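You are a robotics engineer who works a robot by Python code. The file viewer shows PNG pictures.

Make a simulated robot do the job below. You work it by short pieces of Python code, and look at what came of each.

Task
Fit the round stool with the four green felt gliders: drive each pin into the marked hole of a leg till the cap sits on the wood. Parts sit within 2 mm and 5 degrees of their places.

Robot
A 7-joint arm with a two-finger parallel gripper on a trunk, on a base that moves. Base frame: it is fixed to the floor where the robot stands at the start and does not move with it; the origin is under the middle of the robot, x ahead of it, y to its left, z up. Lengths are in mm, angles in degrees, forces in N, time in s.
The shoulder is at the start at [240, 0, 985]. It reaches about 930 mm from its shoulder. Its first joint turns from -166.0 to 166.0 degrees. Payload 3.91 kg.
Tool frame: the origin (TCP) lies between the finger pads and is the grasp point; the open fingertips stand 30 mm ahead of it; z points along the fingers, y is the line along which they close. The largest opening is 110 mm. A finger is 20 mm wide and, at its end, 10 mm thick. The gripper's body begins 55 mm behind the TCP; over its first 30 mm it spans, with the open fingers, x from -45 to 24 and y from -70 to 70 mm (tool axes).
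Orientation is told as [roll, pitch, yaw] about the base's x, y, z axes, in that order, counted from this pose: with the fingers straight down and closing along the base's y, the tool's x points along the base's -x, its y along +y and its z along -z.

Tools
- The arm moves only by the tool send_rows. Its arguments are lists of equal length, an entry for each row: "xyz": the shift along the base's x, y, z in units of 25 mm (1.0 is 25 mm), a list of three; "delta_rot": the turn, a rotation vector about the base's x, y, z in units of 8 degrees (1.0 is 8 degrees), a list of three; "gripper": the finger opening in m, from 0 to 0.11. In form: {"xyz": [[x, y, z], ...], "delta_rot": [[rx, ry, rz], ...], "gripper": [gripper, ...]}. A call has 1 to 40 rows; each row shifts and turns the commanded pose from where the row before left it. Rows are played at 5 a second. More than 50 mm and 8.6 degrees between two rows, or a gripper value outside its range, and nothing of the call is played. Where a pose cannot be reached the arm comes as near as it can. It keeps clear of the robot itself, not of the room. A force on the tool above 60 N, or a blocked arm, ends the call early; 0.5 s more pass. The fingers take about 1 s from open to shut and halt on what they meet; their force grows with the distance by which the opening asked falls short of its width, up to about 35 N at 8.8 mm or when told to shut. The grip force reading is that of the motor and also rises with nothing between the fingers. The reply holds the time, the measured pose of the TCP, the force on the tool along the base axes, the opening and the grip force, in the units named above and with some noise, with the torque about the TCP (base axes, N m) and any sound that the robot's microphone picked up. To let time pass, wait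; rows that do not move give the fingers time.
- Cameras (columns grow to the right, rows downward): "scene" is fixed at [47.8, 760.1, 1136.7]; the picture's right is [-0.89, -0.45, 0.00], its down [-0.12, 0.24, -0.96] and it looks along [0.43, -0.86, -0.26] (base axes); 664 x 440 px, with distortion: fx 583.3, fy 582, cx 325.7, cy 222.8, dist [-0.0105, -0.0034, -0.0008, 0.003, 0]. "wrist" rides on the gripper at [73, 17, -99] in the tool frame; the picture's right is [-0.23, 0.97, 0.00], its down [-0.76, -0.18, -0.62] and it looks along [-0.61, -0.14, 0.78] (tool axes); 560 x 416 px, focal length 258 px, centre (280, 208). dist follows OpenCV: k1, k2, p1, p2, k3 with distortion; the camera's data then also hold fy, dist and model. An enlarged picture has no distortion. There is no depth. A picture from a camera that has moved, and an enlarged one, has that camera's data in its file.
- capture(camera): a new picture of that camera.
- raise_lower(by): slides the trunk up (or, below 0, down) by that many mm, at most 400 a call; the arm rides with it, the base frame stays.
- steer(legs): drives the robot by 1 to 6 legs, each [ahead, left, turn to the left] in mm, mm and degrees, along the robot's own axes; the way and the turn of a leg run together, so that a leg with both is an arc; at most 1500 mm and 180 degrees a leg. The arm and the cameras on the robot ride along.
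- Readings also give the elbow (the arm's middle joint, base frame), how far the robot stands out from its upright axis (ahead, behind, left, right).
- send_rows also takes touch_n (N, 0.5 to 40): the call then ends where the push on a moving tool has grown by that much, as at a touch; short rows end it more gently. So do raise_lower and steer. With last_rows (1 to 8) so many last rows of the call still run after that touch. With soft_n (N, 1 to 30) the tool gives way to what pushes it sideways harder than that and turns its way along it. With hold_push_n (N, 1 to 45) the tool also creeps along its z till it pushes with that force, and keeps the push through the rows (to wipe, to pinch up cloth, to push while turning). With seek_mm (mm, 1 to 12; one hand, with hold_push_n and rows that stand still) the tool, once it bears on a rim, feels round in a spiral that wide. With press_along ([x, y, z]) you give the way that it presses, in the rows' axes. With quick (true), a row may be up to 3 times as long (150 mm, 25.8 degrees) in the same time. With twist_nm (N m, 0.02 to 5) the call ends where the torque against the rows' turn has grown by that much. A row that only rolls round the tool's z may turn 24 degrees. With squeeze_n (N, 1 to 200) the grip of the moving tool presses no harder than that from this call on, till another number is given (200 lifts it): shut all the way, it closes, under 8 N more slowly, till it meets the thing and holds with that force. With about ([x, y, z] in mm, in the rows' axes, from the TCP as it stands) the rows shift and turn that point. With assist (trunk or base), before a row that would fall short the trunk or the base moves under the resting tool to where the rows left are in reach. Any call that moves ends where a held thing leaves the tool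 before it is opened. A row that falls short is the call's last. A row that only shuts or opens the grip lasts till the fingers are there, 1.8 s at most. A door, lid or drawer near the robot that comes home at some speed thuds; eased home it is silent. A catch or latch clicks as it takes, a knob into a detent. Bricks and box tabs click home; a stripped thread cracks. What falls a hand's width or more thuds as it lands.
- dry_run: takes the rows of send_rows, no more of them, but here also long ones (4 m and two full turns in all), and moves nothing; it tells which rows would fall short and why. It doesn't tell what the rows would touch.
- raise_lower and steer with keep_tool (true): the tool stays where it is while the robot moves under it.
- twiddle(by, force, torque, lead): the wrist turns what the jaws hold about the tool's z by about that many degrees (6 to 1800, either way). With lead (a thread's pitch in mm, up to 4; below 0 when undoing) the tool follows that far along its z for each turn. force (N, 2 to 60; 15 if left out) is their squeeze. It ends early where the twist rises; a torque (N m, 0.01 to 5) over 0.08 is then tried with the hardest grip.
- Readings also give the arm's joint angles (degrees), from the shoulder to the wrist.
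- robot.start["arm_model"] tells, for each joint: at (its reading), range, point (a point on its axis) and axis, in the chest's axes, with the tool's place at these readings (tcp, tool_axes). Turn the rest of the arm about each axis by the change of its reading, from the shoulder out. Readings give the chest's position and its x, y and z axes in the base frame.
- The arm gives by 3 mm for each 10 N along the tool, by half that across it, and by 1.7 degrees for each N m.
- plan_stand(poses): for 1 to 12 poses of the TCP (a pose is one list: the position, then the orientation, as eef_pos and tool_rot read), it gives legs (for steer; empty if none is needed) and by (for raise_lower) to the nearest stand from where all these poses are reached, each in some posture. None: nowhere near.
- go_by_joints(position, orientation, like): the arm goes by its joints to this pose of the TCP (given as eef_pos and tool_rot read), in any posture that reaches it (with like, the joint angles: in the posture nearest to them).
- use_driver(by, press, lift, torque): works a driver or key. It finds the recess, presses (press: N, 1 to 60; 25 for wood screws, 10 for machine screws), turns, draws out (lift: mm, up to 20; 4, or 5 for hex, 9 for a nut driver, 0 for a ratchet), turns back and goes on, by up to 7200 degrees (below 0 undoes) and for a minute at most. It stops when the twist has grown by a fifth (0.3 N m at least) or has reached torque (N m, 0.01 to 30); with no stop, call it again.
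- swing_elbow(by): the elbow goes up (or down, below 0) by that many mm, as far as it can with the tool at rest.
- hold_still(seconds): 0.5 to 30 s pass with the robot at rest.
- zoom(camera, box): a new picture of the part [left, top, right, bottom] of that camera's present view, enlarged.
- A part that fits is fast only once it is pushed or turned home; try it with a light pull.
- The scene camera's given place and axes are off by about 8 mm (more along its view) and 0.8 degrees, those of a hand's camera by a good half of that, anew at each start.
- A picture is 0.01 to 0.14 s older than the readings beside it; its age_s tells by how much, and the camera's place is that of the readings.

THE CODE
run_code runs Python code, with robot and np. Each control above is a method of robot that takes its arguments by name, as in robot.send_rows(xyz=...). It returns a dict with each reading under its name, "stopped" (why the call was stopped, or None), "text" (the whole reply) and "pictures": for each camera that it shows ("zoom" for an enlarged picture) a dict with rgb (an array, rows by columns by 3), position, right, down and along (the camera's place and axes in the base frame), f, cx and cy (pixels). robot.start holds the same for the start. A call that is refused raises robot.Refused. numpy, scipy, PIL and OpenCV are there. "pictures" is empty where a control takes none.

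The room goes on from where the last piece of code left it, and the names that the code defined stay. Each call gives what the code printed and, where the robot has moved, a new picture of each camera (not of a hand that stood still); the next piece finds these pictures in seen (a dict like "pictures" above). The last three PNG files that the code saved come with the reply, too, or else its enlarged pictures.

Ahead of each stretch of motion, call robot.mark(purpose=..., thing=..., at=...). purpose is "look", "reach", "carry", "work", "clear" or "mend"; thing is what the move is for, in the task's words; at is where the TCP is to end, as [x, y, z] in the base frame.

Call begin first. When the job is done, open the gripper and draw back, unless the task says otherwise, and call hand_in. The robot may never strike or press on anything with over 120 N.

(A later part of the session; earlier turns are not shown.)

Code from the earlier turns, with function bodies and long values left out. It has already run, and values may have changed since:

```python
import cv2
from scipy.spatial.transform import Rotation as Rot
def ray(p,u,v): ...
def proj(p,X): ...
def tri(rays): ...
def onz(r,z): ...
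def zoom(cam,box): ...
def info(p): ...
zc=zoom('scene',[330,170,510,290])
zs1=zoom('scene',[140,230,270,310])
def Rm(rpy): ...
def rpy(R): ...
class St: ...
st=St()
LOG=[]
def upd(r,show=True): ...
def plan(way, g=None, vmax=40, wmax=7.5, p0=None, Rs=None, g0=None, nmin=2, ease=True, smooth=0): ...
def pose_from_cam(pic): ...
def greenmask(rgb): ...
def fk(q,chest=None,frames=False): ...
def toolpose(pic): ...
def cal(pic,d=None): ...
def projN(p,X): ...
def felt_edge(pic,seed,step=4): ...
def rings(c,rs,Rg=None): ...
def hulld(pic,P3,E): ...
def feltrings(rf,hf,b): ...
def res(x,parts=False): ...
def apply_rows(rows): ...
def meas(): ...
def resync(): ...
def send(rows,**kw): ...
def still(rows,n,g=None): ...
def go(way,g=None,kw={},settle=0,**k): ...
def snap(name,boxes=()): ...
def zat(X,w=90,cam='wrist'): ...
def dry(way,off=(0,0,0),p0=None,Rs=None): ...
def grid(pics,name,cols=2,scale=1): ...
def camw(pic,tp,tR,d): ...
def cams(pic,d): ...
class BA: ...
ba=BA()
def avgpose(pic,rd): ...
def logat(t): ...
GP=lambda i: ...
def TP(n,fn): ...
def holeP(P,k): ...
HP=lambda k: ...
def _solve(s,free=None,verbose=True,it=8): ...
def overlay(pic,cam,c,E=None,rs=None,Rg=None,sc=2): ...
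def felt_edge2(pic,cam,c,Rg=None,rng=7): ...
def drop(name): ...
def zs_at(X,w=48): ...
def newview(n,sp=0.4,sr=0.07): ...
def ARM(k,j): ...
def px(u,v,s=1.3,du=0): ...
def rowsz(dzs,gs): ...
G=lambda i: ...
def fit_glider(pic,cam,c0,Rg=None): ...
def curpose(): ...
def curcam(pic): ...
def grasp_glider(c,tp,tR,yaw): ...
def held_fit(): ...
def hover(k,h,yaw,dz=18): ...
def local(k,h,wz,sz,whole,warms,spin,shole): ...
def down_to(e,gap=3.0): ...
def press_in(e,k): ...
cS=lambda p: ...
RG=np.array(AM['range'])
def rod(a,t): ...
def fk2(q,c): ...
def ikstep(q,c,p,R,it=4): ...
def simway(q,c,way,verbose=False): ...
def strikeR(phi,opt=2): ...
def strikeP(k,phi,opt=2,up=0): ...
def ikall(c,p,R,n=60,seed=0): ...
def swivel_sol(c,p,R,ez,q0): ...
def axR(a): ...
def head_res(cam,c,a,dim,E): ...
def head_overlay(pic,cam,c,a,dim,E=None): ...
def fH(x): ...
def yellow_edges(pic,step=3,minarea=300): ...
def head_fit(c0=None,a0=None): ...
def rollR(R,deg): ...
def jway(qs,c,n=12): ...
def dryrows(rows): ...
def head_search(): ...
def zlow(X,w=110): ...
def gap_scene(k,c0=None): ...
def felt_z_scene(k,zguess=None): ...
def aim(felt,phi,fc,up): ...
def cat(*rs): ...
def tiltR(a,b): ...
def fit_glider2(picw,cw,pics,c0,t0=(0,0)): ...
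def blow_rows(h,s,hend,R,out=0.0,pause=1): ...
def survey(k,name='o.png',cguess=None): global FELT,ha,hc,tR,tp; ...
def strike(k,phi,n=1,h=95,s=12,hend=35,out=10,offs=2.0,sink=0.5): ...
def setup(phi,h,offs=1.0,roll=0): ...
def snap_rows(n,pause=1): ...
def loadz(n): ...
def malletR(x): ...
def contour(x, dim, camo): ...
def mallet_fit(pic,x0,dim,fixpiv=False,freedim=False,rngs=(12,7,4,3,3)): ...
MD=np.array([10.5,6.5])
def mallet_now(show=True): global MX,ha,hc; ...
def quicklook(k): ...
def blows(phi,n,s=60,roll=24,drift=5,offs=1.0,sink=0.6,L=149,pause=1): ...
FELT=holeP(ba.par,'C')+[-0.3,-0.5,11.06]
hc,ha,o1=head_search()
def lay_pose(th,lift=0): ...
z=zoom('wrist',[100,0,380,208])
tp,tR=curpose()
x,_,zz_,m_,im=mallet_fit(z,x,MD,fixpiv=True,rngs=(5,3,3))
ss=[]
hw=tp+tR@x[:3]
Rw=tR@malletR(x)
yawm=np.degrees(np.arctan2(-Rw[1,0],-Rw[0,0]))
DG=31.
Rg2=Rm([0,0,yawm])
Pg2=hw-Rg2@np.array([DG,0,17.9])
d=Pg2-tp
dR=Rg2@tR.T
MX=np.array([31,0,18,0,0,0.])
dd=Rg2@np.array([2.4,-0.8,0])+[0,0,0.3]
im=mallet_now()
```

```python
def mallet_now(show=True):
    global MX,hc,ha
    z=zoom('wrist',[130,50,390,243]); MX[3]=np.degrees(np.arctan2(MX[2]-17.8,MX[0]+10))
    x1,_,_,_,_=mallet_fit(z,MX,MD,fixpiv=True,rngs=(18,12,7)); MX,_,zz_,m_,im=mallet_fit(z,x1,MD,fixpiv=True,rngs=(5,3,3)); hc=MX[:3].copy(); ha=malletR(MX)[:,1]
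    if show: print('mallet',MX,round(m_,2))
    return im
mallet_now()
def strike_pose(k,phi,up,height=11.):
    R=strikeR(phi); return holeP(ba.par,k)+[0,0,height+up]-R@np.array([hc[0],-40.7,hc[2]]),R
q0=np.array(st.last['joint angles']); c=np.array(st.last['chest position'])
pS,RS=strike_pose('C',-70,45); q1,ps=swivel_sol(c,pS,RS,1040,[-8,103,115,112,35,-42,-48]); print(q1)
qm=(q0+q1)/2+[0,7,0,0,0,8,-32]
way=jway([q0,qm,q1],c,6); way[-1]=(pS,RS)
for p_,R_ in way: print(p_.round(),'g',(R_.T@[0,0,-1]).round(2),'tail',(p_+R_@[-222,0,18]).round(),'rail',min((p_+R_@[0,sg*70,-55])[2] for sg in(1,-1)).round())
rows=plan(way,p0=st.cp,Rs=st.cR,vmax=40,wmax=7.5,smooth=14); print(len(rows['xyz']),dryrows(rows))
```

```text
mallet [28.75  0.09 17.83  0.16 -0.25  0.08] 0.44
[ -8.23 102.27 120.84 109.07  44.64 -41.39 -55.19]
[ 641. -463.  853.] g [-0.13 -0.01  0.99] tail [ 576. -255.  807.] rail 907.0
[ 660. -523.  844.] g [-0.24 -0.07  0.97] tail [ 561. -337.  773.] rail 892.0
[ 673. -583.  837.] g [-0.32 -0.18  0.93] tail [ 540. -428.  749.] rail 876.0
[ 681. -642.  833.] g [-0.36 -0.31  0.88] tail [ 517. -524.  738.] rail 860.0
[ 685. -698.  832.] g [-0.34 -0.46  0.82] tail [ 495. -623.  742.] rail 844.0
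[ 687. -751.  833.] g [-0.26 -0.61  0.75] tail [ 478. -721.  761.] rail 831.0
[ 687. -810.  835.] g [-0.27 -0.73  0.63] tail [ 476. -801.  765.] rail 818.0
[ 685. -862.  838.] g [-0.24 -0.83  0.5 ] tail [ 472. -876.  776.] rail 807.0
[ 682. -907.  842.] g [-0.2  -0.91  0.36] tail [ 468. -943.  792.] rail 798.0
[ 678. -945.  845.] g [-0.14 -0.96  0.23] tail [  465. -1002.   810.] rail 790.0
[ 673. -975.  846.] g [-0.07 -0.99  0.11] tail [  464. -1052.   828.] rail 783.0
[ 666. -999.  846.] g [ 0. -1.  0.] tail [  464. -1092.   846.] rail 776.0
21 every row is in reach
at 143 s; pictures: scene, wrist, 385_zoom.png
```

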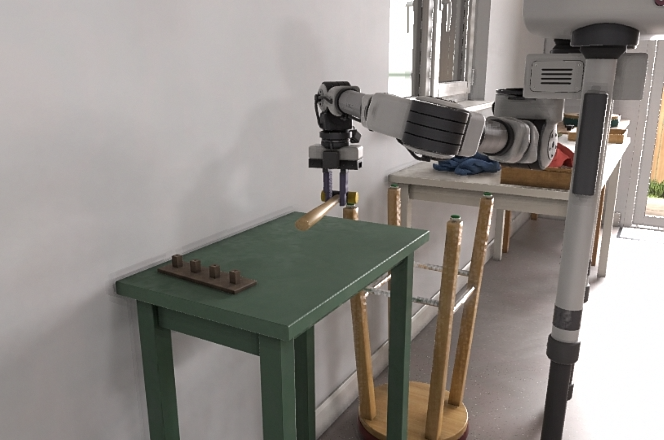

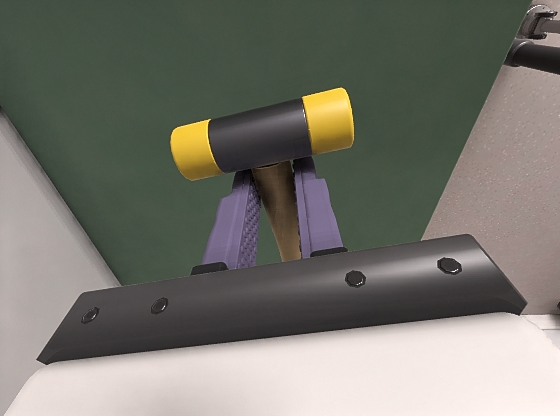

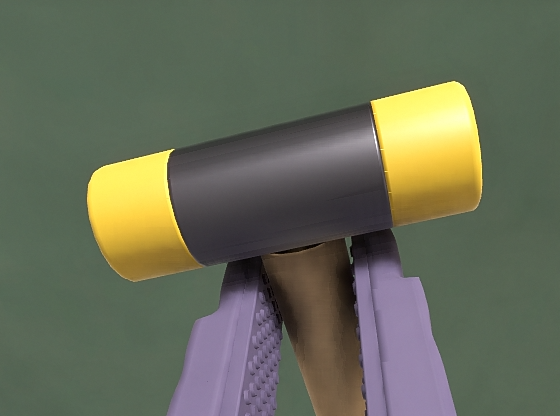

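```python
qm=(q0+q1)/2+[0,16,0,0,0,8,-38]
way=jway([q0,qm,q1],c,6); way[-1]=(pS,RS)
way=[(p_+[0,0,40*np.sin(np.pi*((i+1)/12)**0.7)],R_) for i,(p_,R_) in enumerate(way)]
low=[]
for p_,R_ in way: t_=p_+R_@[-222,0,18]; low.append(t_[2]); print(p_.round(),'tail',t_.round(),'rail',min((p_+R_@[0,sg*70,-55])[2] for sg in(1,-1)).round())
rows=plan(way,p0=st.cp,Rs=st.cR,vmax=40,wmax=7.5,smooth=14); txt=dryrows(rows); print(len(rows['xyz']),txt)
assert min(low)>812 and 'every row' in txt
r=send(still(rows,2)); im=mallet_now(); grid([im,zoom('scene',[320,100,520,240])],'o.png',2,1.3)
```

```text
[ 642. -459.  879.] tail [ 574. -252.  837.] rail 933.0
[ 662. -517.  883.] tail [ 558. -331.  820.] rail 934.0
[ 678. -574.  886.] tail [ 539. -419.  805.] rail 930.0
[ 689. -630.  889.] tail [ 521. -515.  798.] rail 922.0
[ 697. -684.  892.] tail [ 505. -615.  802.] rail 914.0
[ 702. -736.  897.] tail [ 495. -715.  817.] rail 905.0
[ 701. -799.  892.] tail [ 492. -797.  814.] rail 882.0
[ 697. -854.  888.] tail [ 486. -873.  818.] rail 861.0
[ 691. -902.  882.] tail [ 479. -941.  826.] rail 840.0
[ 684. -942.  874.] tail [  473. -1001.   835.] rail 820.0
[ 676. -974.  862.] tail [  468. -1051.   842.] rail 799.0
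[ 666. -999.  846.] tail [  464. -1092.   846.] rail 776.0
21 every row is in reach
Traceback (most recent call last):
  File "code91", line 8, in <module>
    assert min(low)>812 and 'every row' in txt
           ^^^^^^^^^^^^^^^^^^^^^^^^^^^^^^^^^^^
AssertionError
at 143 s; pictures: scene, wrist
```

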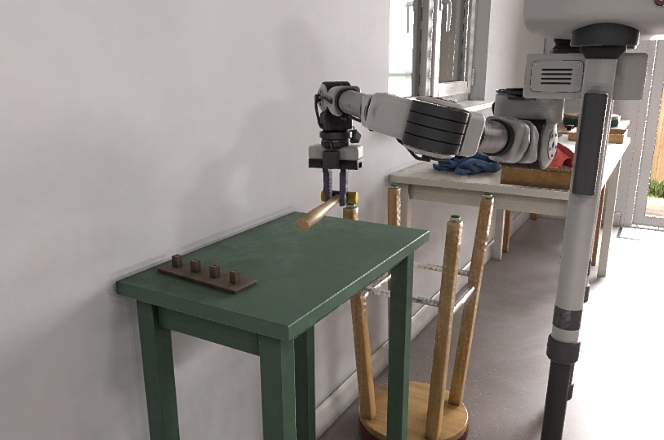

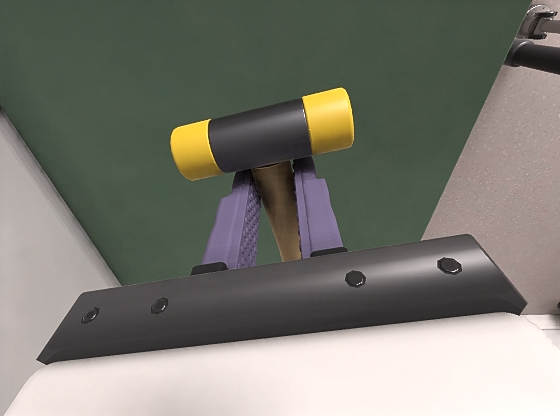

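```python
way=[(p_+[0,0,25*np.sin(np.pi*((i+1)/12)**0.7)],R_) for i,(p_,R_) in enumerate(way)]
low=[(p_+R_@[-222,0,18])[2] for p_,R_ in way]
rows=plan(way,p0=st.cp,Rs=st.cR,vmax=40,wmax=7.5,smooth=14); txt=dryrows(rows); print(min(low),len(rows['xyz']),txt)
assert min(low)>812 and 'every row' in txt
r=send(still(rows,2)); im=mallet_now(); grid([im,zoom('scene',[320,100,520,240])],'o.png',2,1.3)
```

```text
823.2175122018942 21 every row is in reach
t 148.7 p [678.1, -968.5, 867.5] rot [81.4, 5.7, -165.6] F [0.5, 0.1, -2.0] T [0.06, -0.02, -0.03] open 21.6 gf 35.0 stop stopped in row 21: the arm was blocked (forearm on something outside); the commanded pose is now the measured one 
  q [-23.1, 64.6, 84.6, 111.0, 135.0, 23.7, -106.4] elbow [556.3, -427.5, 829.5]
  cam-pose [ 678.23 -968.92  868.03] [  81.4     5.74 -165.62] cmd [ 678.23 -968.92  868.03] [  81.4     5.74 -165.62]
mallet [28.72  0.12 17.96  0.04 -0.16 -0.19] 0.5
at 149 s; hardest press of base, trunk or arm so far: 41 N; pictures: scene, wrist, o.png
```

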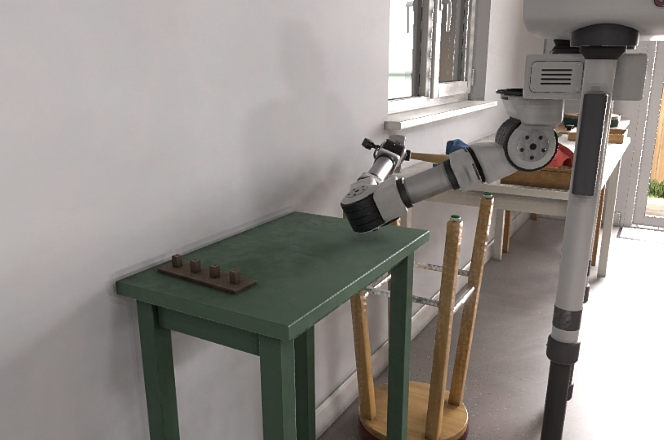

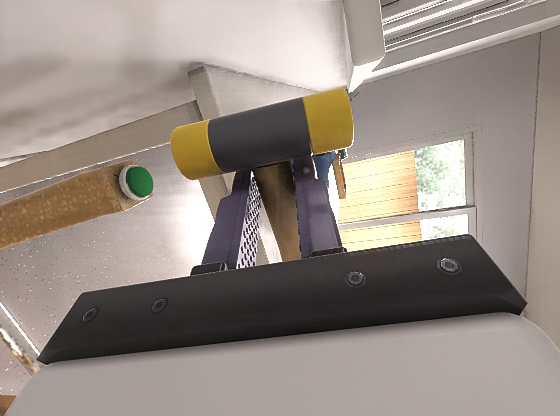

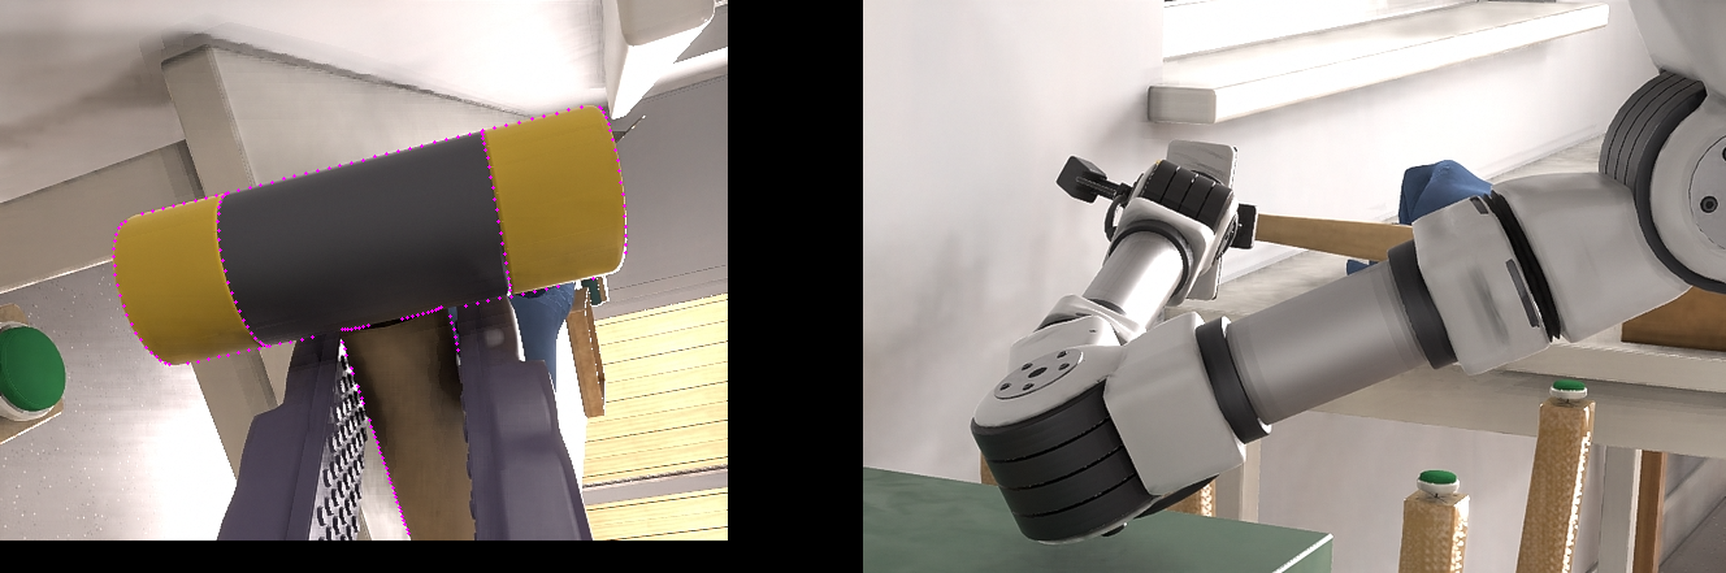

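```python
print(r['text'])
zn=zoom('scene',[330,170,510,290]); zs1n=zoom('scene',[140,230,270,310])
def shift(a,b,box):
    l,t,r_,b_=box; f=lambda im:cv2.cvtColor(im['rgb'][t:b_,l:r_],cv2.COLOR_RGB2GRAY).astype(np.float32); return np.round(cv2.phaseCorrelate(f(a),f(b))[0],2)
print('table corner shift px',shift(zc,zn,(280,215,400,330)),'rack',shift(zs1,zs1n,(420,300,620,380)))
for k in 'ACD': print(k,felt_z_scene(k)[0])
q0=np.array(st.last['joint angles']); c=np.array(st.last['chest position'])
pS,RS=strike_pose('C',-70,50); q1,ps=swivel_sol(c,pS,RS,1050,[-8,103,115,112,35,-42,-48]); print(q1)
for t in np.linspace(0,1,9):
    p_,R_,ps,_=fk2(q0+(q1-q0)*t,c); print(p_.round(),'elbow',ps[3].round(),'tail',(p_+R_@[-222,0,18]).round(),'rail',min((p_+R_@[0,sg*70,-55])[2] for sg in(1,-1)).round(),'face',(p_+R_@[29,-41,18]).round())
```

```text
time: 148.7
eef_pos: [678.1, -968.5, 867.5]
tool_rot: [81.4, 5.7, -165.6]
contact_force: [0.5, 0.1, -2.0]
torque: [0.06, -0.02, -0.03]
opening: 21.6
gripper_force: 35.0
joint angles: [-23.1, 64.6, 84.6, 111.0, 135.0, 23.7, -106.4]
elbow: [556.3, -427.5, 829.5]
joints allow a turn about the tool's z of: [320.0, -100.0]
the forearm leant on something, up to 68 N
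trunk travel left (down, up): [-495.0, 187.0]
robot x, y, heading: [0.6, -516.8, 0.2]
stands out: [743.0, 340.0, 340.0, 482.0]
chest position: [139.9, -522.4, 980.8]
chest axes: [[1.0, 0.0042, -0.0005], [-0.0042, 1.0, 0.0001], [0.0005, -0.0001, 1.0]]
hardest press of base, trunk or arm so far: 41 N
stops so far: 1
stopped in row 21: the arm was blocked (forearm on something outside); the commanded pose is now the measured one
table corner shift px [-0.05  0.19] rack [-1.01  0.14]
A [ 0.05 14.52]
C None
D [-0.16 14.49]
[ -7.77 104.   121.54 109.38  44.27 -42.03 -56.6 ]
[ 676. -970.  870.] elbow [ 554. -427.  829.] tail [  466. -1041.   845.] rail 809.0 face [ 711. -974.  830.]
[ 632. -993.  867.] elbow [ 567. -433.  855.] tail [  414. -1030.   848.] rail 805.0 face [  666. -1002.   827.]
[  600. -1006.   866.] elbow [ 578. -441.  882.] tail [  378. -1020.   854.] rail 801.0 face [  630. -1021.   825.]
[  579. -1015.   865.] elbow [ 587. -450.  909.] tail [  357. -1016.   862.] rail 798.0 face [  607. -1033.   823.]
[  573. -1020.   863.] elbow [ 594. -460.  937.] tail [  350. -1020.   869.] rail 794.0 face [  599. -1039.   821.]
[  579. -1022.   861.] elbow [ 598. -471.  965.] tail [  357. -1032.   873.] rail 791.0 face [  605. -1041.   818.]
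[  598. -1020.   857.] elbow [ 599. -482.  994.] tail [  378. -1050.   872.] rail 787.0 face [  626. -1037.   815.]
[  628. -1014.   853.] elbow [ 598. -493. 1022.] tail [  413. -1072.   864.] rail 783.0 face [  658. -1027.   811.]
[ 666. -999.  851.] elbow [ 594. -504. 1050.] tail [  464. -1092.   851.] rail 781.0 face [  700. -1006.   810.]
at 149 s; hardest press of base, trunk or arm so far: 41 N; pictures: 398_zoom.png, 399_zoom.png, 400_zoom.png
```

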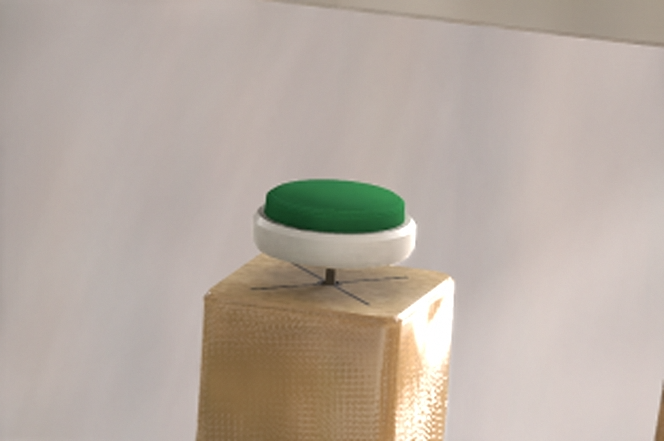

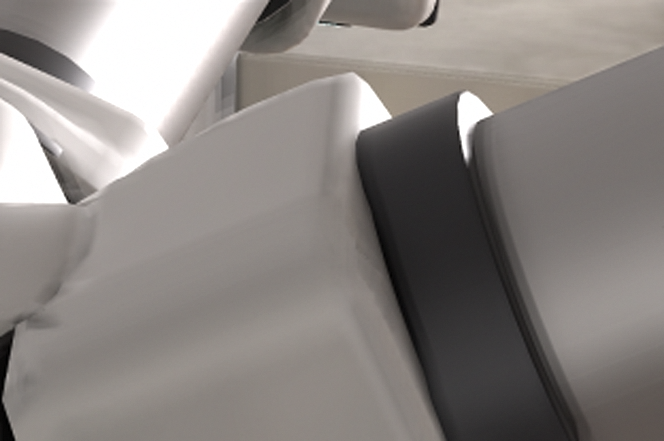

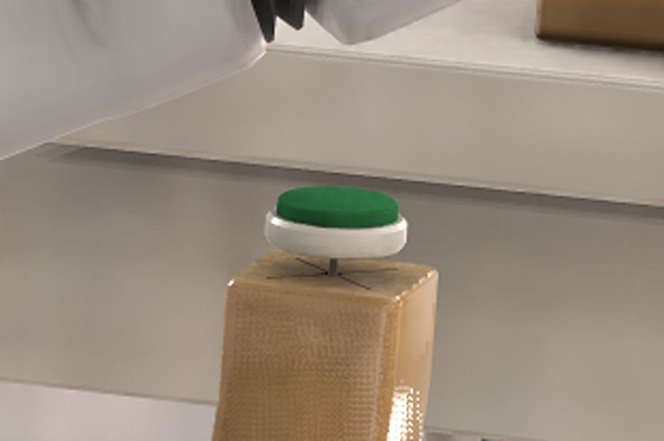

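```python
ROWS_T2=rows; Q_T2=np.array(logat(143.4)['joint angles']); C_T2=np.array(logat(143.4)['chest position'])
robot.mark(purpose='mend',thing='mallet',at=(st.p+[0,0,120]).tolist())
r=upd(robot.raise_lower(by=120)); print(r['text']); tp,tR=curpose(); st.cp=tp.copy(); st.cR=tR.copy()
def simrows(q,c,rows,W=np.ones(7),k0=0.,qr=None,lam=1e-4,sc=300.,sub=2):
    q=np.array(q,float); p,R,_,_=fk2(q,c); out=[]
    for d,w in zip(rows['xyz'],rows['delta_rot']):
        for s_ in range(sub):
            p=p+np.array(d)*25/sub; R=Rot.from_rotvec(np.radians(np.array(w)*8/sub)).as_matrix()@R
            for it in range(2):
                t,Rt,ps,ax=fk2(q,c); J=np.vstack([np.cross(ax,t-ps).T/sc,ax.T]); e=np.r_[(p-t)/sc,Rot.from_matrix(R@Rt.T).as_rotvec()]
                Jw=J/W; Jp=(Jw.T@np.linalg.inv(Jw@Jw.T+lam*np.eye(6)))/W[:,None]; dq=np.degrees(Jp@e)
                if k0 and it==0: dq+=(np.eye(7)-Jp@J)@(k0*(qr-q))
                q=np.clip(q+dq,RG[:,0],RG[:,1])
        out.append(np.r_[q,fk2(q,c)[2][3]])
    return np.array(out)
o=simrows(Q_T2,C_T2,ROWS_T2); np.set_printoptions(precision=1); print(o[[5,10,15,17,18,19,20]])
```

```text
t 150.7 p [679.3, -968.0, 987.6] rot [81.4, 5.7, -165.6] F [-0.3, 0.1, -2.3] T [0.04, 0.02, 0.02] open 21.6 gf 34.7 stop None 
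  q [-23.1, 64.5, 84.7, 110.9, 135.1, 23.6, -106.4] elbow [557.1, -424.9, 946.7]
time: 150.7
eef_pos: [679.3, -968.0, 987.6]
tool_rot: [81.4, 5.7, -165.6]
contact_force: [-0.3, 0.1, -2.3]
torque: [0.04, 0.02, 0.02]
opening: 21.6
gripper_force: 34.7
joint angles: [-23.1, 64.5, 84.7, 110.9, 135.1, 23.6, -106.4]
elbow: [557.1, -424.9, 946.7]
trunk travel left (down, up): [-615.0, 67.0]
robot x, y, heading: [0.5, -516.8, 0.2]
stands out: [744.0, 340.0, 340.0, 483.0]
chest position: [140.8, -522.2, 1101.3]
chest axes: [[1.0, 0.0043, -0.0005], [-0.0043, 1.0, 0.0002], [0.0005, -0.0002, 1.0]]
hardest press of base, trunk or arm so far: 41 N
stops so far: 1
[[ -61.5  100.5   76.9  117.    70.1   79.7   -6.6  438.6 -228.9 1054.8]
 [ -47.   100.7   80.1  114.1   72.5   60.6  -49.6  505.9 -287.8 1053.7]
 [ -31.7   87.5   88.5  112.9   97.1   26.1  -81.1  564.9 -363.5  966.4]
 [ -25.2   69.9   85.8  111.7  127.7   23.7 -102.3  561.9 -409.9  859.8]
 [ -21.5   57.6   82.   110.6  140.2   24.5 -106.3  538.3 -442.1  792.7]
 [ -18.9   49.5   79.1  109.7  147.9   24.2 -107.7  514.3 -465.   752.3]
 [ -17.3   45.5   77.4  109.1  151.5   23.6 -108.2  500.7 -477.   734.4]]
at 151 s; hardest press of base, trunk or arm so far: 41 N; pictures: scene, wrist
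```

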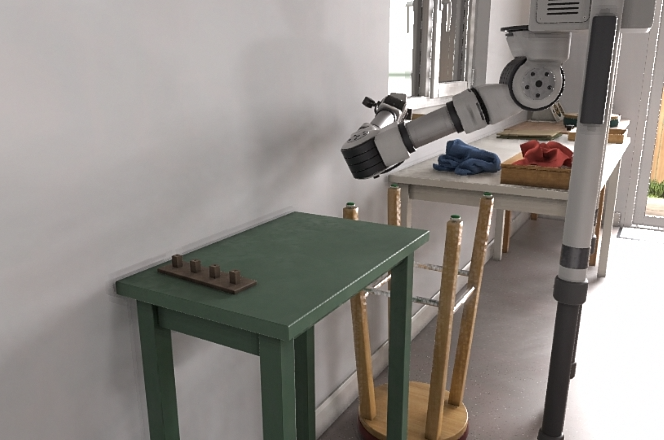

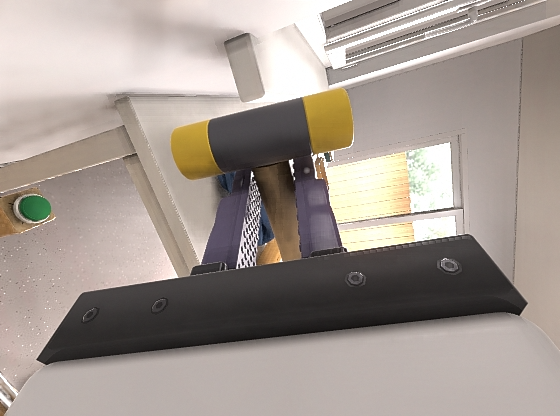

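```python
TH_=np.radians(-3.5); TX=np.array([np.cos(TH_),np.sin(TH_)]); TY=np.array([-np.sin(TH_),np.cos(TH_)])
def box_d(P,o,sx,sy,ztop):
    d=P[:,:2]-o; u=d@TX; v=d@TY
    du=np.maximum(np.maximum(sx[0]-u,u-sx[1]),0); dv=np.maximum(np.maximum(sy[0]-v,v-sy[1]),0); dz=np.maximum(P[:,2]-ztop,0); return np.sqrt(du**2+dv**2+dz**2)
def body_pts(q,c,mallet=True):
    p,R,ps,ax=fk2(q,c); L=[]
    for t in np.linspace(0.3,1,5): L.append((ps[1]+(ps[3]-ps[1])*t,55+22*(t>.9),'upper'))
    for t in np.linspace(0.15,1,7): L.append((ps[3]+(ps[5]-ps[3])*t,62 if t<.35 else (45 if t<.9 else 55),'fore'))
    for z_ in(-170,-140): L.append((p+R@[0,0,z_],42,'wrist'))
    for y in(-62,0,62):
        for x_ in(-16,16):
            for z_ in(-63,-105): L.append((p+R@[x_,y,z_],10,'hand'))
    L.append((p+R@[-35,0,-80],25,'hand')); L.append((p+R@[80,19,-108],26,'cam'))
    if mallet:
        for t in np.linspace(-80,-210,6): L.append((p+R@[t,0,18],15,'tail'))
    return np.array([l[0] for l in L]),np.array([l[1] for l in L]),[l[2] for l in L]
HOLES={k:holeP(ba.par,k) for k in 'ABCD'}
def clearance(q,c,mallet=True,dip=0):
    P,rad,nm=body_pts(q,c,mallet); P=P.copy()
    if dip: P[[n=='tail' for n in nm],2]-=dip
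    ds={'table':box_d(P,np.array([440.,-546]),(0,382),(0,610),759),'white':box_d(P,np.array([150.,-1116]),(0,640),(-900,0),762),'wall':(np.array([828.,-571])-P[:,:2])@TX}
    for k,H in HOLES.items(): ds[k]=np.hypot(np.maximum(np.linalg.norm(P[:,:2]-H[:2],axis=1)-22,0),np.maximum(P[:,2]-764,0))
    best=min(((d-rad).min(),o,nm[int((d-rad).argmin())]) for o,d in ds.items()); return round(float(best[0])),best[1],best[2]
def margin(q): 
    m=np.minimum(q-RG[:,0],RG[:,1]-q); m[3]-=4; return round(float(m.min())),int(m.argmin())+1
for by in (-522,-300,-200):
  c=np.array([140,by,1101.]); print('base',by)
  for k,phis in (('C',(-72,)),('B',(-45,-28,10)),('D',(-110,-85)),('A',(-85,-65,-45))):
    for phi in phis:
        p,R=strike_pose(k,phi,-15); q,ps=swivel_sol(c,p,R,1020,[10,80,120,100,25,-60,-30]); ok=np.linalg.norm(fk2(q,c)[0]-p)<2
        p2,_=strike_pose(k,phi,100); q2,_=swivel_sol(c,p2,R,1075,q)
        print(' ',k,phi,ok,q.round(),'margin',margin(q),margin(q2),'clear',clearance(q,c,dip=50))
```

```text
base -522
  C -72 True [ -4.  81. 130.  91.  69. -45. -65.] margin (17, 3) (28, 3) clear (41, 'white', 'tail')
  B -45 True [-44.  81. 140. 117.  68. -55. -47.] margin (7, 3) (12, 4) clear (-23, 'table', 'fore')
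  B -28 True [-32.  81. 141. 119.  47. -79. -38.] margin (6, 3) (10, 4) clear (26, 'table', 'fore')
  B 10 True [  -6.   81.  135.  108.    4. -117.  -44.] margin (-2, 6) (-4, 6) clear (31, 'wall', 'tail')
  D -110 True [ -2.  81. 138. 114.  96. -41. -69.] margin (9, 3) (15, 4) clear (12, 'A', 'fore')
  D -85 True [ 12.  82. 143. 121.  56. -71. -39.] margin (4, 3) (7, 4) clear (26, 'A', 'fore')
  A -85 True [-71.  82. 161. 134. 144. -36. -80.] margin (-14, 3) (-9, 4) clear (21, 'table', 'cam')
  A -65 False [-23.  82. 179. 139.  90. -91. -30.] margin (-32, 3) (-21, 3) clear (34, 'table', 'cam')
  A -45 False [  76.   81.  177.  141.  -79. -146. -165.] margin (-31, 6) (-31, 6) clear (31, 'A', 'hand')
base -300
  C -72 True [ 44.  82. 153.  43.  43. -45. -93.] margin (-6, 3) (23, 3) clear (41, 'white', 'tail')
  B -45 True [ -4.  81. 132. 101.  39. -69. -42.] margin (15, 3) (26, 3) clear (-23, 'table', 'fore')
  B -28 True [  6.  81. 131.  98.  21. -87. -39.] margin (16, 3) (27, 3) clear (27, 'table', 'fore')
  B 10 True [  30.   81.  130.   71.  -20. -107.  -43.] margin (8, 6) (1, 6) clear (31, 'wall', 'tail')
  D -110 True [ 31.  81. 129.  79.  87. -40. -86.] margin (18, 3) (28, 3) clear (12, 'A', 'fore')
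  D -85 True [ 38.  81. 130.  86.  41. -57. -50.] margin (17, 3) (28, 3) clear (25, 'A', 'fore')
  A -85 True [ -2.  82. 150. 128.  68. -69. -39.] margin (-3, 3) (0, 4) clear (21, 'table', 'cam')
  A -65 True [  19.   82.  150.  128.   43. -103.  -37.] margin (-3, 3) (-1, 4) clear (28, 'table', 'cam')
  A -45 True [  36.   82.  145.  124.   15. -124.  -46.] margin (-9, 6) (-9, 6) clear (50, 'A', 'hand')
base -200
  C -72 False [  58.   84.  175.   23.   24.  -38. -103.] margin (-28, 3) (-28, 3) clear (86, 'wall', 'cam')
  B -45 True [ 11.  81. 130.  87.  30. -68. -44.] margin (17, 3) (28, 3) clear (-23, 'table', 'fore')
  B -28 True [ 22.  81. 129.  81.  11. -82. -41.] margin (18, 3) (28, 3) clear (26, 'table', 'fore')
  B 10 False [ 67.  83. 186.  38. -85. -78. -47.] margin (-39, 3) (-87, 3) clear (31, 'wall', 'tail')
  D -110 True [  53.   81.  142.   50.   81.  -46. -107.] margin (5, 3) (25, 3) clear (12, 'A', 'fore')
  D -85 True [ 55.  81. 134.  60.  37. -49. -63.] margin (13, 3) (27, 3) clear (28, 'A', 'fore')
  A -85 True [ 11.  81. 140. 117.  56. -67. -41.] margin (7, 3) (11, 4) clear (21, 'table', 'cam')
  A -65 True [ 26.  81. 140. 117.  34. -94. -37.] margin (7, 3) (12, 4) clear (28, 'table', 'cam')
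  A -45 True [  40.   81.  136.  110.   11. -112.  -41.] margin (3, 6) (2, 6) clear (50, 'A', 'hand')
at 151 s; hardest press of base, trunk or arm so far: 41 N; pictures: none, as the robot has not moved
```

```python
q0=np.array(st.last['joint angles']); c=np.array(st.last['chest position'])
pS,RS=strike_pose('C',-72,75); q1,ps=swivel_sol(c,pS,RS,1075,[-4,85,125,95,60,-45,-60]); print(q1,pS,rpy(RS))
for t in np.linspace(0,1,7):
    q=q0+(q1-q0)*t; p_,R_,ps,_=fk2(q,c); print(p_.round(),'elbow',ps[3].round(),clearance(q,c))
robot.mark(purpose='carry',thing='mallet',at=pS.tolist())
try:
    r=upd(robot.go_by_joints(position=pS.tolist(),orientation=rpy(RS).tolist(),like=q1.tolist())); print(r['text'])
    tp,tR=curpose(); st.cp=tp.copy(); st.cR=tR.copy(); print(tp,rpy(tR))
except robot.Refused as e: print('refused',e)
```

```text
[ -8.   88.9 123.7 101.4  59.  -39.9 -57.4] [ 666.5 -997.9  875.9] [  90.    0. -162.]
[ 677. -970.  989.] elbow [ 555. -426.  949.] (59, 'wall', 'cam')
[ 630. -998.  969.] elbow [ 567. -437.  969.] (83, 'wall', 'cam')
[  599. -1014.   952.] elbow [ 577. -449.  989.] (100, 'wall', 'cam')
[  589. -1021.   935.] elbow [ 586. -462. 1010.] (107, 'wall', 'cam')
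[  598. -1022.   917.] elbow [ 592. -474. 1031.] (104, 'wall', 'cam')
[  625. -1015.   896.] elbow [ 598. -488. 1053.] (86, 'C', 'hand')
[ 666. -998.  876.] elbow [ 601. -501. 1075.] (68, 'C', 'hand')
refused it found no way there; nothing moved
at 151 s; hardest press of base, trunk or arm so far: 41 N; pictures: scene, wrist
```

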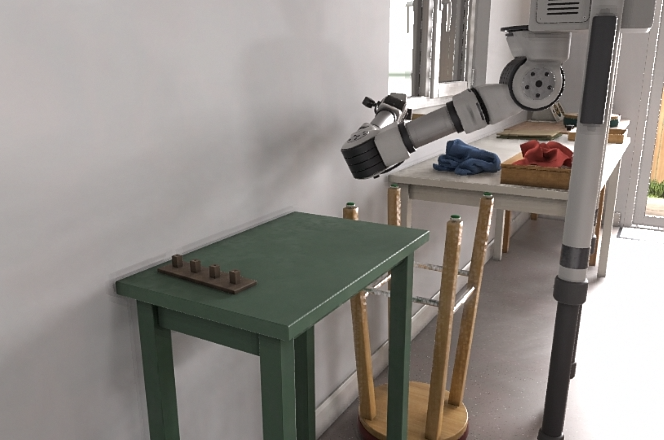

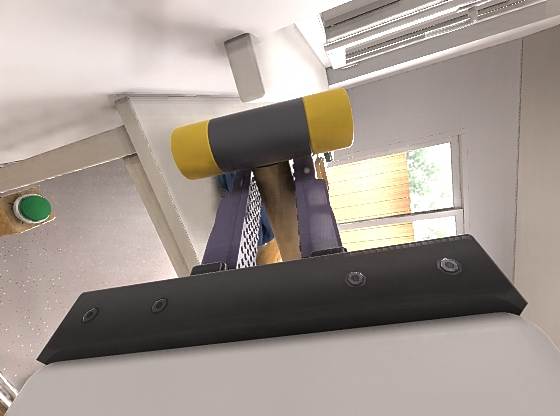

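```python
def check(rows,q=None,c=None,mallet=True,show=True,**k):
    q=np.array(st.last['joint angles']) if q is None else q; c=np.array(st.last['chest position']) if c is None else c
    o=simrows(q,c,rows,**k); cl=min(clearance(r_[:7],c,mallet) for r_ in o); mg=min(margin(r_[:7]) for r_ in o)
    if show: print('rows',len(o),'end q',o[-1,:7].round(),'elbow end/min',o[-1,9].round(),o[:,9].min().round(),'clear',cl,'margin',mg,'min|q6|',np.abs(o[:,5]).min().round(),'max dq',np.abs(np.diff(o[:,:7],axis=0)).max().round() if len(o)>1 else 0)
    return o,cl,mg
cands={}
for q6a in (-15,-30):
  for roll in (0,25,50):
    qa=q0+[0,0,0,0,0,0,roll*0.5]; qa[5]=q6a
    qb=(qa+q1)/2+[0,0,0,0,0,0,roll]
    way=jway([q0,qa],c,4)+jway([qa,qb,q1],c,3); way[-1]=(pS,RS)
    rows=plan(way,p0=st.cp,Rs=st.cR,vmax=35,wmax=7,smooth=8); print(q6a,roll,end=' '); check(rows); cands[q6a,roll]=rows
```

```text
-15 0 rows 16 end q [-21.  41.  86. 102. 142.  12. -94.] elbow end/min 830.0 830.0 clear (-6, 'table', 'upper') margin (22, 5) min|q6| 1.0 max dq 7.0
-15 25 rows 17 end q [-21.  41.  86. 102. 142.  12. -94.] elbow end/min 830.0 830.0 clear (-6, 'table', 'upper') margin (17, 5) min|q6| 2.0 max dq 6.0
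-15 50 rows 22 end q [-21.  41.  86. 102. 142.  12. -94.] elbow end/min 830.0 830.0 clear (-6, 'table', 'upper') margin (1, 5) min|q6| 0.0 max dq 6.0
-30 0 rows 19 end q [-21.  40.  85. 102. 140.  12. -91.] elbow end/min 828.0 828.0 clear (-8, 'table', 'upper') margin (24, 5) min|q6| 0.0 max dq 7.0
-30 25 rows 20 end q [-21.  40.  85. 102. 140.  12. -91.] elbow end/min 828.0 828.0 clear (-8, 'table', 'upper') margin (18, 5) min|q6| 1.0 max dq 7.0
-30 50 rows 25 end q [-21.  40.  85. 102. 140.  12. -91.] elbow end/min 827.0 827.0 clear (-9, 'table', 'upper') margin (3, 5) min|q6| 0.0 max dq 6.0
at 151 s; hardest press of base, trunk or arm so far: 41 N; pictures: none, as the robot has not moved
```

```python
def swing(q,c,by):
    p,R,ps,_=fk2(q,c); z0=ps[3][2]
    for z_ in np.linspace(z0,z0+by,12)[1:]:
        qn,_=swivel_sol(c,p,R,z_,q)
        if margin(qn)[0]<2 or np.linalg.norm(fk2(qn,c)[0]-p)>2: break
        q=qn
    return q
for q6a in (-12,-25):
  for by in (120,170,220):
    qa=q0.copy(); qa[5]=q6a; w1=jway([q0,qa],c,4); rows1=plan(w1,p0=st.cp,Rs=st.cR,vmax=35,wmax=7); print(q6a,by)
    o,_,_=check(rows1); qb=swing(o[-1,:7],c,by); print('  swung',qb.round(),fk2(qb,c)[2][3].round(),w1[-1][0].round())
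    rows2=plan([(pS,RS)],p0=w1[-1][0],Rs=w1[-1][1],vmax=35,wmax=7); check(rows2,q=qb)
```

```text
-12 120
rows 8 end q [ -23.   65.   85.  111.  133.  -12. -104.] elbow end/min 952.0 946.0 clear (61, 'wall', 'cam') margin (29, 5) min|q6| 0.0 max dq 6.0
  swung [-22.  86. 100. 111.  96. -32. -81.] [ 587. -420. 1072.] [ 628. -961. 1104.]
rows 9 end q [-14.  77. 113. 102.  60. -28. -45.] elbow end/min 1008.0 1008.0 clear (69, 'C', 'hand') margin (32, 4) min|q6| 25.0 max dq 6.0
-12 170
rows 8 end q [ -23.   65.   85.  111.  133.  -12. -104.] elbow end/min 952.0 946.0 clear (61, 'wall', 'cam') margin (29, 5) min|q6| 0.0 max dq 6.0
  swung [-20.  95. 106. 111.  89. -41. -80.] [ 590. -430. 1122.] [ 628. -961. 1104.]
rows 9 end q [-11.  85. 119. 102.  60. -35. -53.] elbow end/min 1050.0 1050.0 clear (69, 'C', 'hand') margin (28, 3) min|q6| 35.0 max dq 5.0
-12 220
rows 8 end q [ -23.   65.   85.  111.  133.  -12. -104.] elbow end/min 952.0 946.0 clear (61, 'wall', 'cam') margin (29, 5) min|q6| 0.0 max dq 6.0
  swung [-17. 104. 112. 111.  84. -50. -81.] [ 588. -449. 1172.] [ 628. -961. 1104.]
rows 9 end q [ -6.  91. 126. 102.  58. -42. -59.] elbow end/min 1089.0 1089.0 clear (69, 'C', 'hand') margin (21, 2) min|q6| 42.0 max dq 4.0
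-25 120
rows 9 end q [ -23.   65.   85.  111.  134.  -25. -106.] elbow end/min 951.0 946.0 clear (61, 'wall', 'cam') margin (29, 5) min|q6| 3.0 max dq 7.0
  swung [-22.  86.  99. 111. 104. -44. -87.] [ 586. -420. 1071.] [ 609. -939. 1140.]
rows 10 end q [-15.  77. 113. 102.  59. -28. -44.] elbow end/min 1005.0 1000.0 clear (69, 'C', 'hand') margin (32, 4) min|q6| 26.0 max dq 9.0
-25 170
rows 9 end q [ -23.   65.   85.  111.  134.  -25. -106.] elbow end/min 951.0 946.0 clear (61, 'wall', 'cam') margin (29, 5) min|q6| 3.0 max dq 7.0
  swung [-20.  95. 105. 111.  97. -52. -85.] [ 590. -430. 1121.] [ 609. -939. 1140.]
rows 10 end q [-10.  85. 120. 102.  59. -36. -53.] elbow end/min 1054.0 1054.0 clear (69, 'C', 'hand') margin (27, 3) min|q6| 36.0 max dq 6.0
-25 220
rows 9 end q [ -23.   65.   85.  111.  134.  -25. -106.] elbow end/min 951.0 946.0 clear (61, 'wall', 'cam') margin (29, 5) min|q6| 3.0 max dq 7.0
  swung [-17. 103. 112. 111.  90. -62. -84.] [ 588. -449. 1171.] [ 609. -939. 1140.]
rows 10 end q [ -5.  93. 127. 102.  58. -44. -61.] elbow end/min 1096.0 1096.0 clear (69, 'C', 'hand') margin (20, 3) min|q6| 44.0 max dq 5.0
at 151 s; hardest press of base, trunk or arm so far: 41 N; pictures: none, as the robot has not moved
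```

```python
np.set_printoptions(precision=2)
robot.mark(purpose='mend',thing='mallet',at=pS.tolist())
qa=q0.copy(); qa[5]=-18; w1=jway([q0,qa],c,4); dp0=st.cp-fk2(q0,c)[0]; w1=[(p_+dp0,R_) for p_,R_ in w1]
r=send(plan(w1,p0=st.cp,Rs=st.cR,vmax=35,wmax=7)); assert r['joint angles'][5]<-8 and not r['stopped']
r=upd(robot.swing_elbow(by=190)); assert r['joint angles'][5]<-25
robot.mark(purpose='carry',thing='mallet',at=pS.tolist())
pS,RS=strike_pose('C',-72,40)
rows=plan([(pS+[-5,5,45],RS),(pS,RS)],p0=st.cp,Rs=st.cR,vmax=35,wmax=7,smooth=12); o,cl,mg=check(rows); print(dryrows(rows)); assert cl[0]>25 and o[:,9].min()>980
r=send(still(rows,2)); im=mallet_now(); g_,z_=felt_z_scene('C'); print(g_); grid([im,z_],'o.png',2,1.3)
```

```text
t 152.6 p [619.8, -949.3, 1121.4] rot [120.3, 7.8, -177.2] F [-0.1, -0.4, -2.9] T [0.04, -0.01, 0.03] open 21.6 gf 34.7 stop None 
  q [-23.4, 65.1, 85.3, 111.1, 133.4, -18.6, -105.1] elbow [557.0, -421.7, 951.9]
  cam-pose [ 620.   -948.72 1119.92] [ 120.26    7.97 -177.06] cmd [ 621.85 -950.44 1119.88] [ 120.17    7.91 -177.22]
t 154.3 p [619.8, -949.6, 1121.1] rot [120.1, 7.8, -177.0] F [-0.3, -0.7, -3.1] T [0.06, 0.0, -0.04] open 21.6 gf 34.8 stop None 
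  q [-19.3, 98.9, 108.4, 111.3, 90.0, -50.2, -83.0] elbow [589.3, -432.5, 1145.3]
rows 11 end q [ -8.  85. 125.  99.  63. -40. -58.] elbow end/min 1044.0 1044.0 clear (53, 'C', 'hand') margin (22, 3) min|q6| 40.0 max dq 6.0
every row is in reach
t 157.2 p [665.5, -998.8, 841.9] rot [89.9, 0.3, -162.1] F [0.1, 0.5, -2.5] T [0.05, 0.0, -0.03] open 21.6 gf 35.1 stop None 
  q [-7.8, 84.0, 124.2, 98.2, 63.5, -39.5, -57.7] elbow [599.2, -501.2, 1040.9]
  cam-pose [ 665.44 -997.59  840.79] [  90.02    0.28 -162.03] cmd [ 666.46 -997.87  840.9 ] [  90.    0. -162.]
mallet [28.57  0.09 18.2   0.24 -0.14  0.22] 0.47
[ 1.04 10.89]
at 157 s; hardest press of base, trunk or arm so far: 41 N; pictures: scene, wrist, o.png
```

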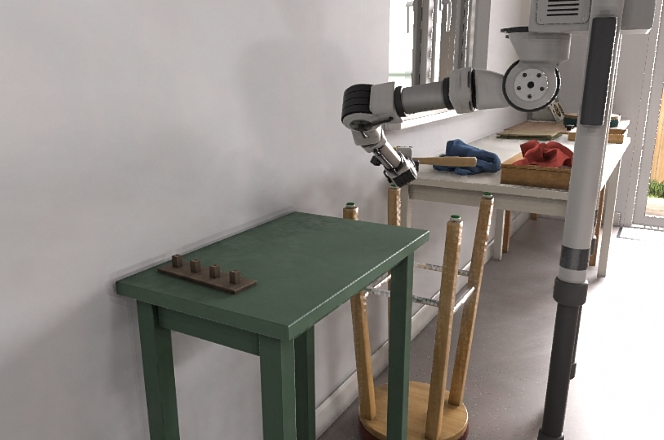

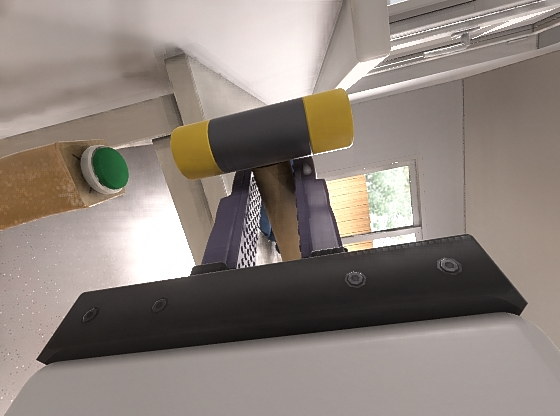

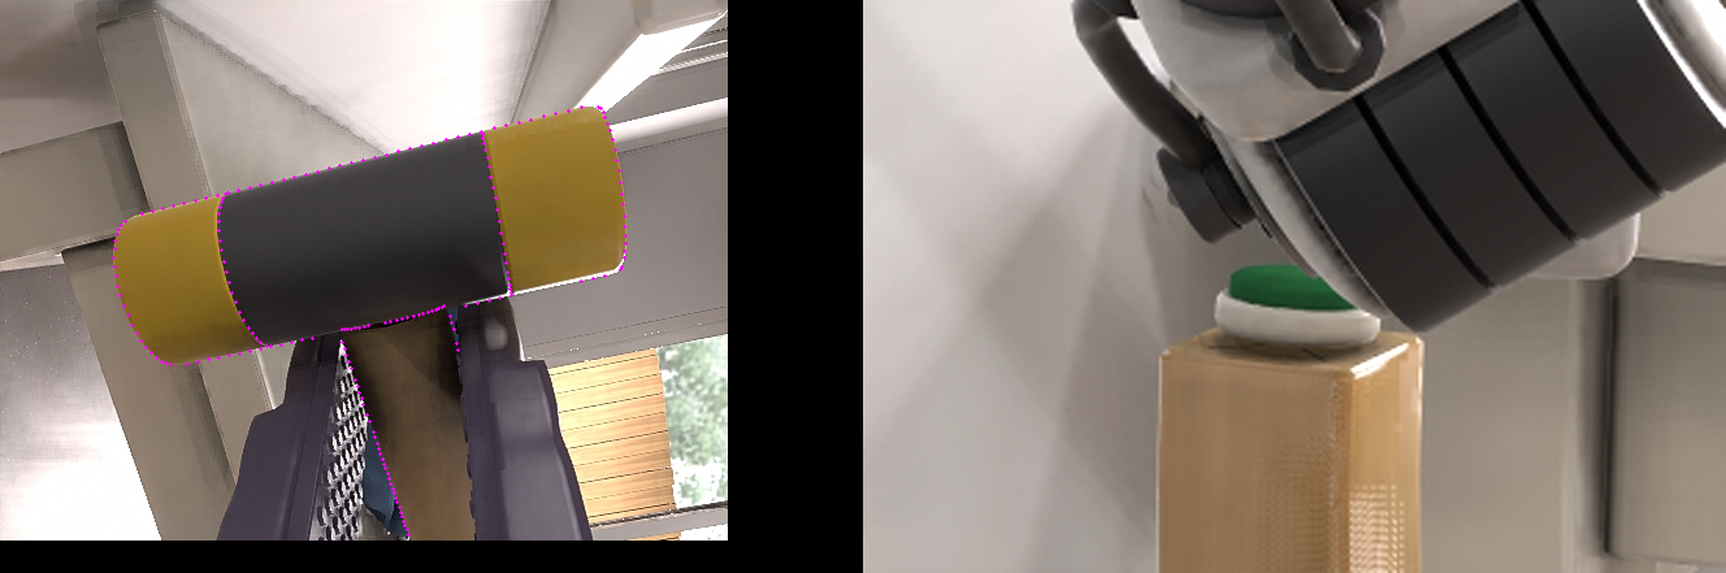

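```python
def survey(k,name='o.png',hguess=None,scene=True):
    global tp,tR,FELT,LEAN
    im=mallet_now(); tp,tR=curpose(); g_,z_=felt_z_scene(k) if scene else (None,zs_at(holeP(ba.par,k)+[0,0,10],40)); H=holeP(ba.par,k)
    zC=zat(H+[0,0,8],90); cw=curcam(zC); c0=H+[0,0,hguess if hguess is not None else (g_[1] if g_ is not None else 11)]
    try:
        c_,E,e_=fit_glider(zC,cw,c0); x_,Ew,Es,off_,m_=fit_glider2(zC,cw,z_ if g_ is not None else None,c_); FELT=x_[:3]; LEAN=x_[3:]
        face=tp+tR@(hc-40.7*ha); print(k,'scene lat,height',g_,'felt',x_[:3],'lean',x_[3:],'fit',round(m_,2),'felt-face',x_[:3]-face,'tool-cmd',tp-st.cp)
    except Exception as ex: print('fit failed',ex,g_)
    grid([im,zC,z_],name,3,1.0); return g_
def hit(phi,n=1,h=70,s=8,hend=58,offs=0.,sink=0.5,pause=1,OFF=None):
    OFF=(tp-st.cp) if OFF is None else OFF; R=strikeR(phi); pc=FELT-R@(hc-40.7*ha)+R[:,0]*offs-OFF; Rc=Rot.from_euler('z',0.1,degrees=True).as_matrix()@R
    rows=still(plan([(pc+[0,0,h],Rc)],p0=st.cp,Rs=st.cR,vmax=45,ease=False,nmin=1),1)
    for i in range(n):
        dz=[-(h+s)]+[0]*pause+[(hend if i==n-1 else h-sink)+s,0]; rows=cat(rows,rowsz(dz,[0.0]*len(dz)))
    o,cl,mg=check(rows); assert cl[0]>0 and mg[0]>2 and o[:,9].min()>900,(cl,mg)
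    r=send(rows,quick=True)
    for l in r['text'].split('\n'):
        if any(w in l for w in('sound','hear','leant','stop','micro')): print(l)
    return r
survey('C',hguess=10.7,scene=False); OFFC=tp-st.cp
robot.mark(purpose='work',thing='green felt glider',at=strike_pose('C',-72,0)[0].tolist())
r=hit(-72,h=75,s=8); survey('C')
```

```text
mallet [28.61  0.1  18.16  0.6  -0.21  0.04] 0.47
C scene lat,height None felt [  699.6  -1007.69   760.3 ] lean [-2.25 -3.16] fit 0.2 felt-face [  1.29  -1.09 -40.58] tool-cmd [-0.99 -0.33  0.45]
rows 6 end q [ -9.  85. 123. 100.  61. -38. -56.] elbow end/min 1051.0 1007.0 clear (47, 'white', 'tail') margin (21, 3) min|q6| 38.0 max dq 11.0
t 158.8 p [667.4, -1000.2, 860.0] rot [89.9, 0.3, -162.1] F [1.1, -0.2, -2.7] T [0.03, -0.02, -0.01] open 21.6 gf 35.3 stop None 
  q [-7.9, 86.1, 123.0, 99.6, 61.0, -38.7, -56.9] elbow [601.1, -500.0, 1054.2]
  cam-pose [  666.89 -1000.57   859.48] [  90.03    0.3  -162.06] cmd [ 667.92 -998.91  858.45] [  90.     0.  -161.9]
stops so far: 1
mallet [28.83  0.97 17.65  0.54  1.    1.05] 0.38
C scene lat,height [ 0.27 10.19] felt [  699.06 -1006.29   759.77] lean [-1.68 -0.36] fit 0.27 felt-face [ -1.6    1.01 -60.39] tool-cmd [-0.78 -1.48  1.29]
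at 159 s; hardest press of base, trunk or arm so far: 41 N; pictures: scene, wrist, o.png
```

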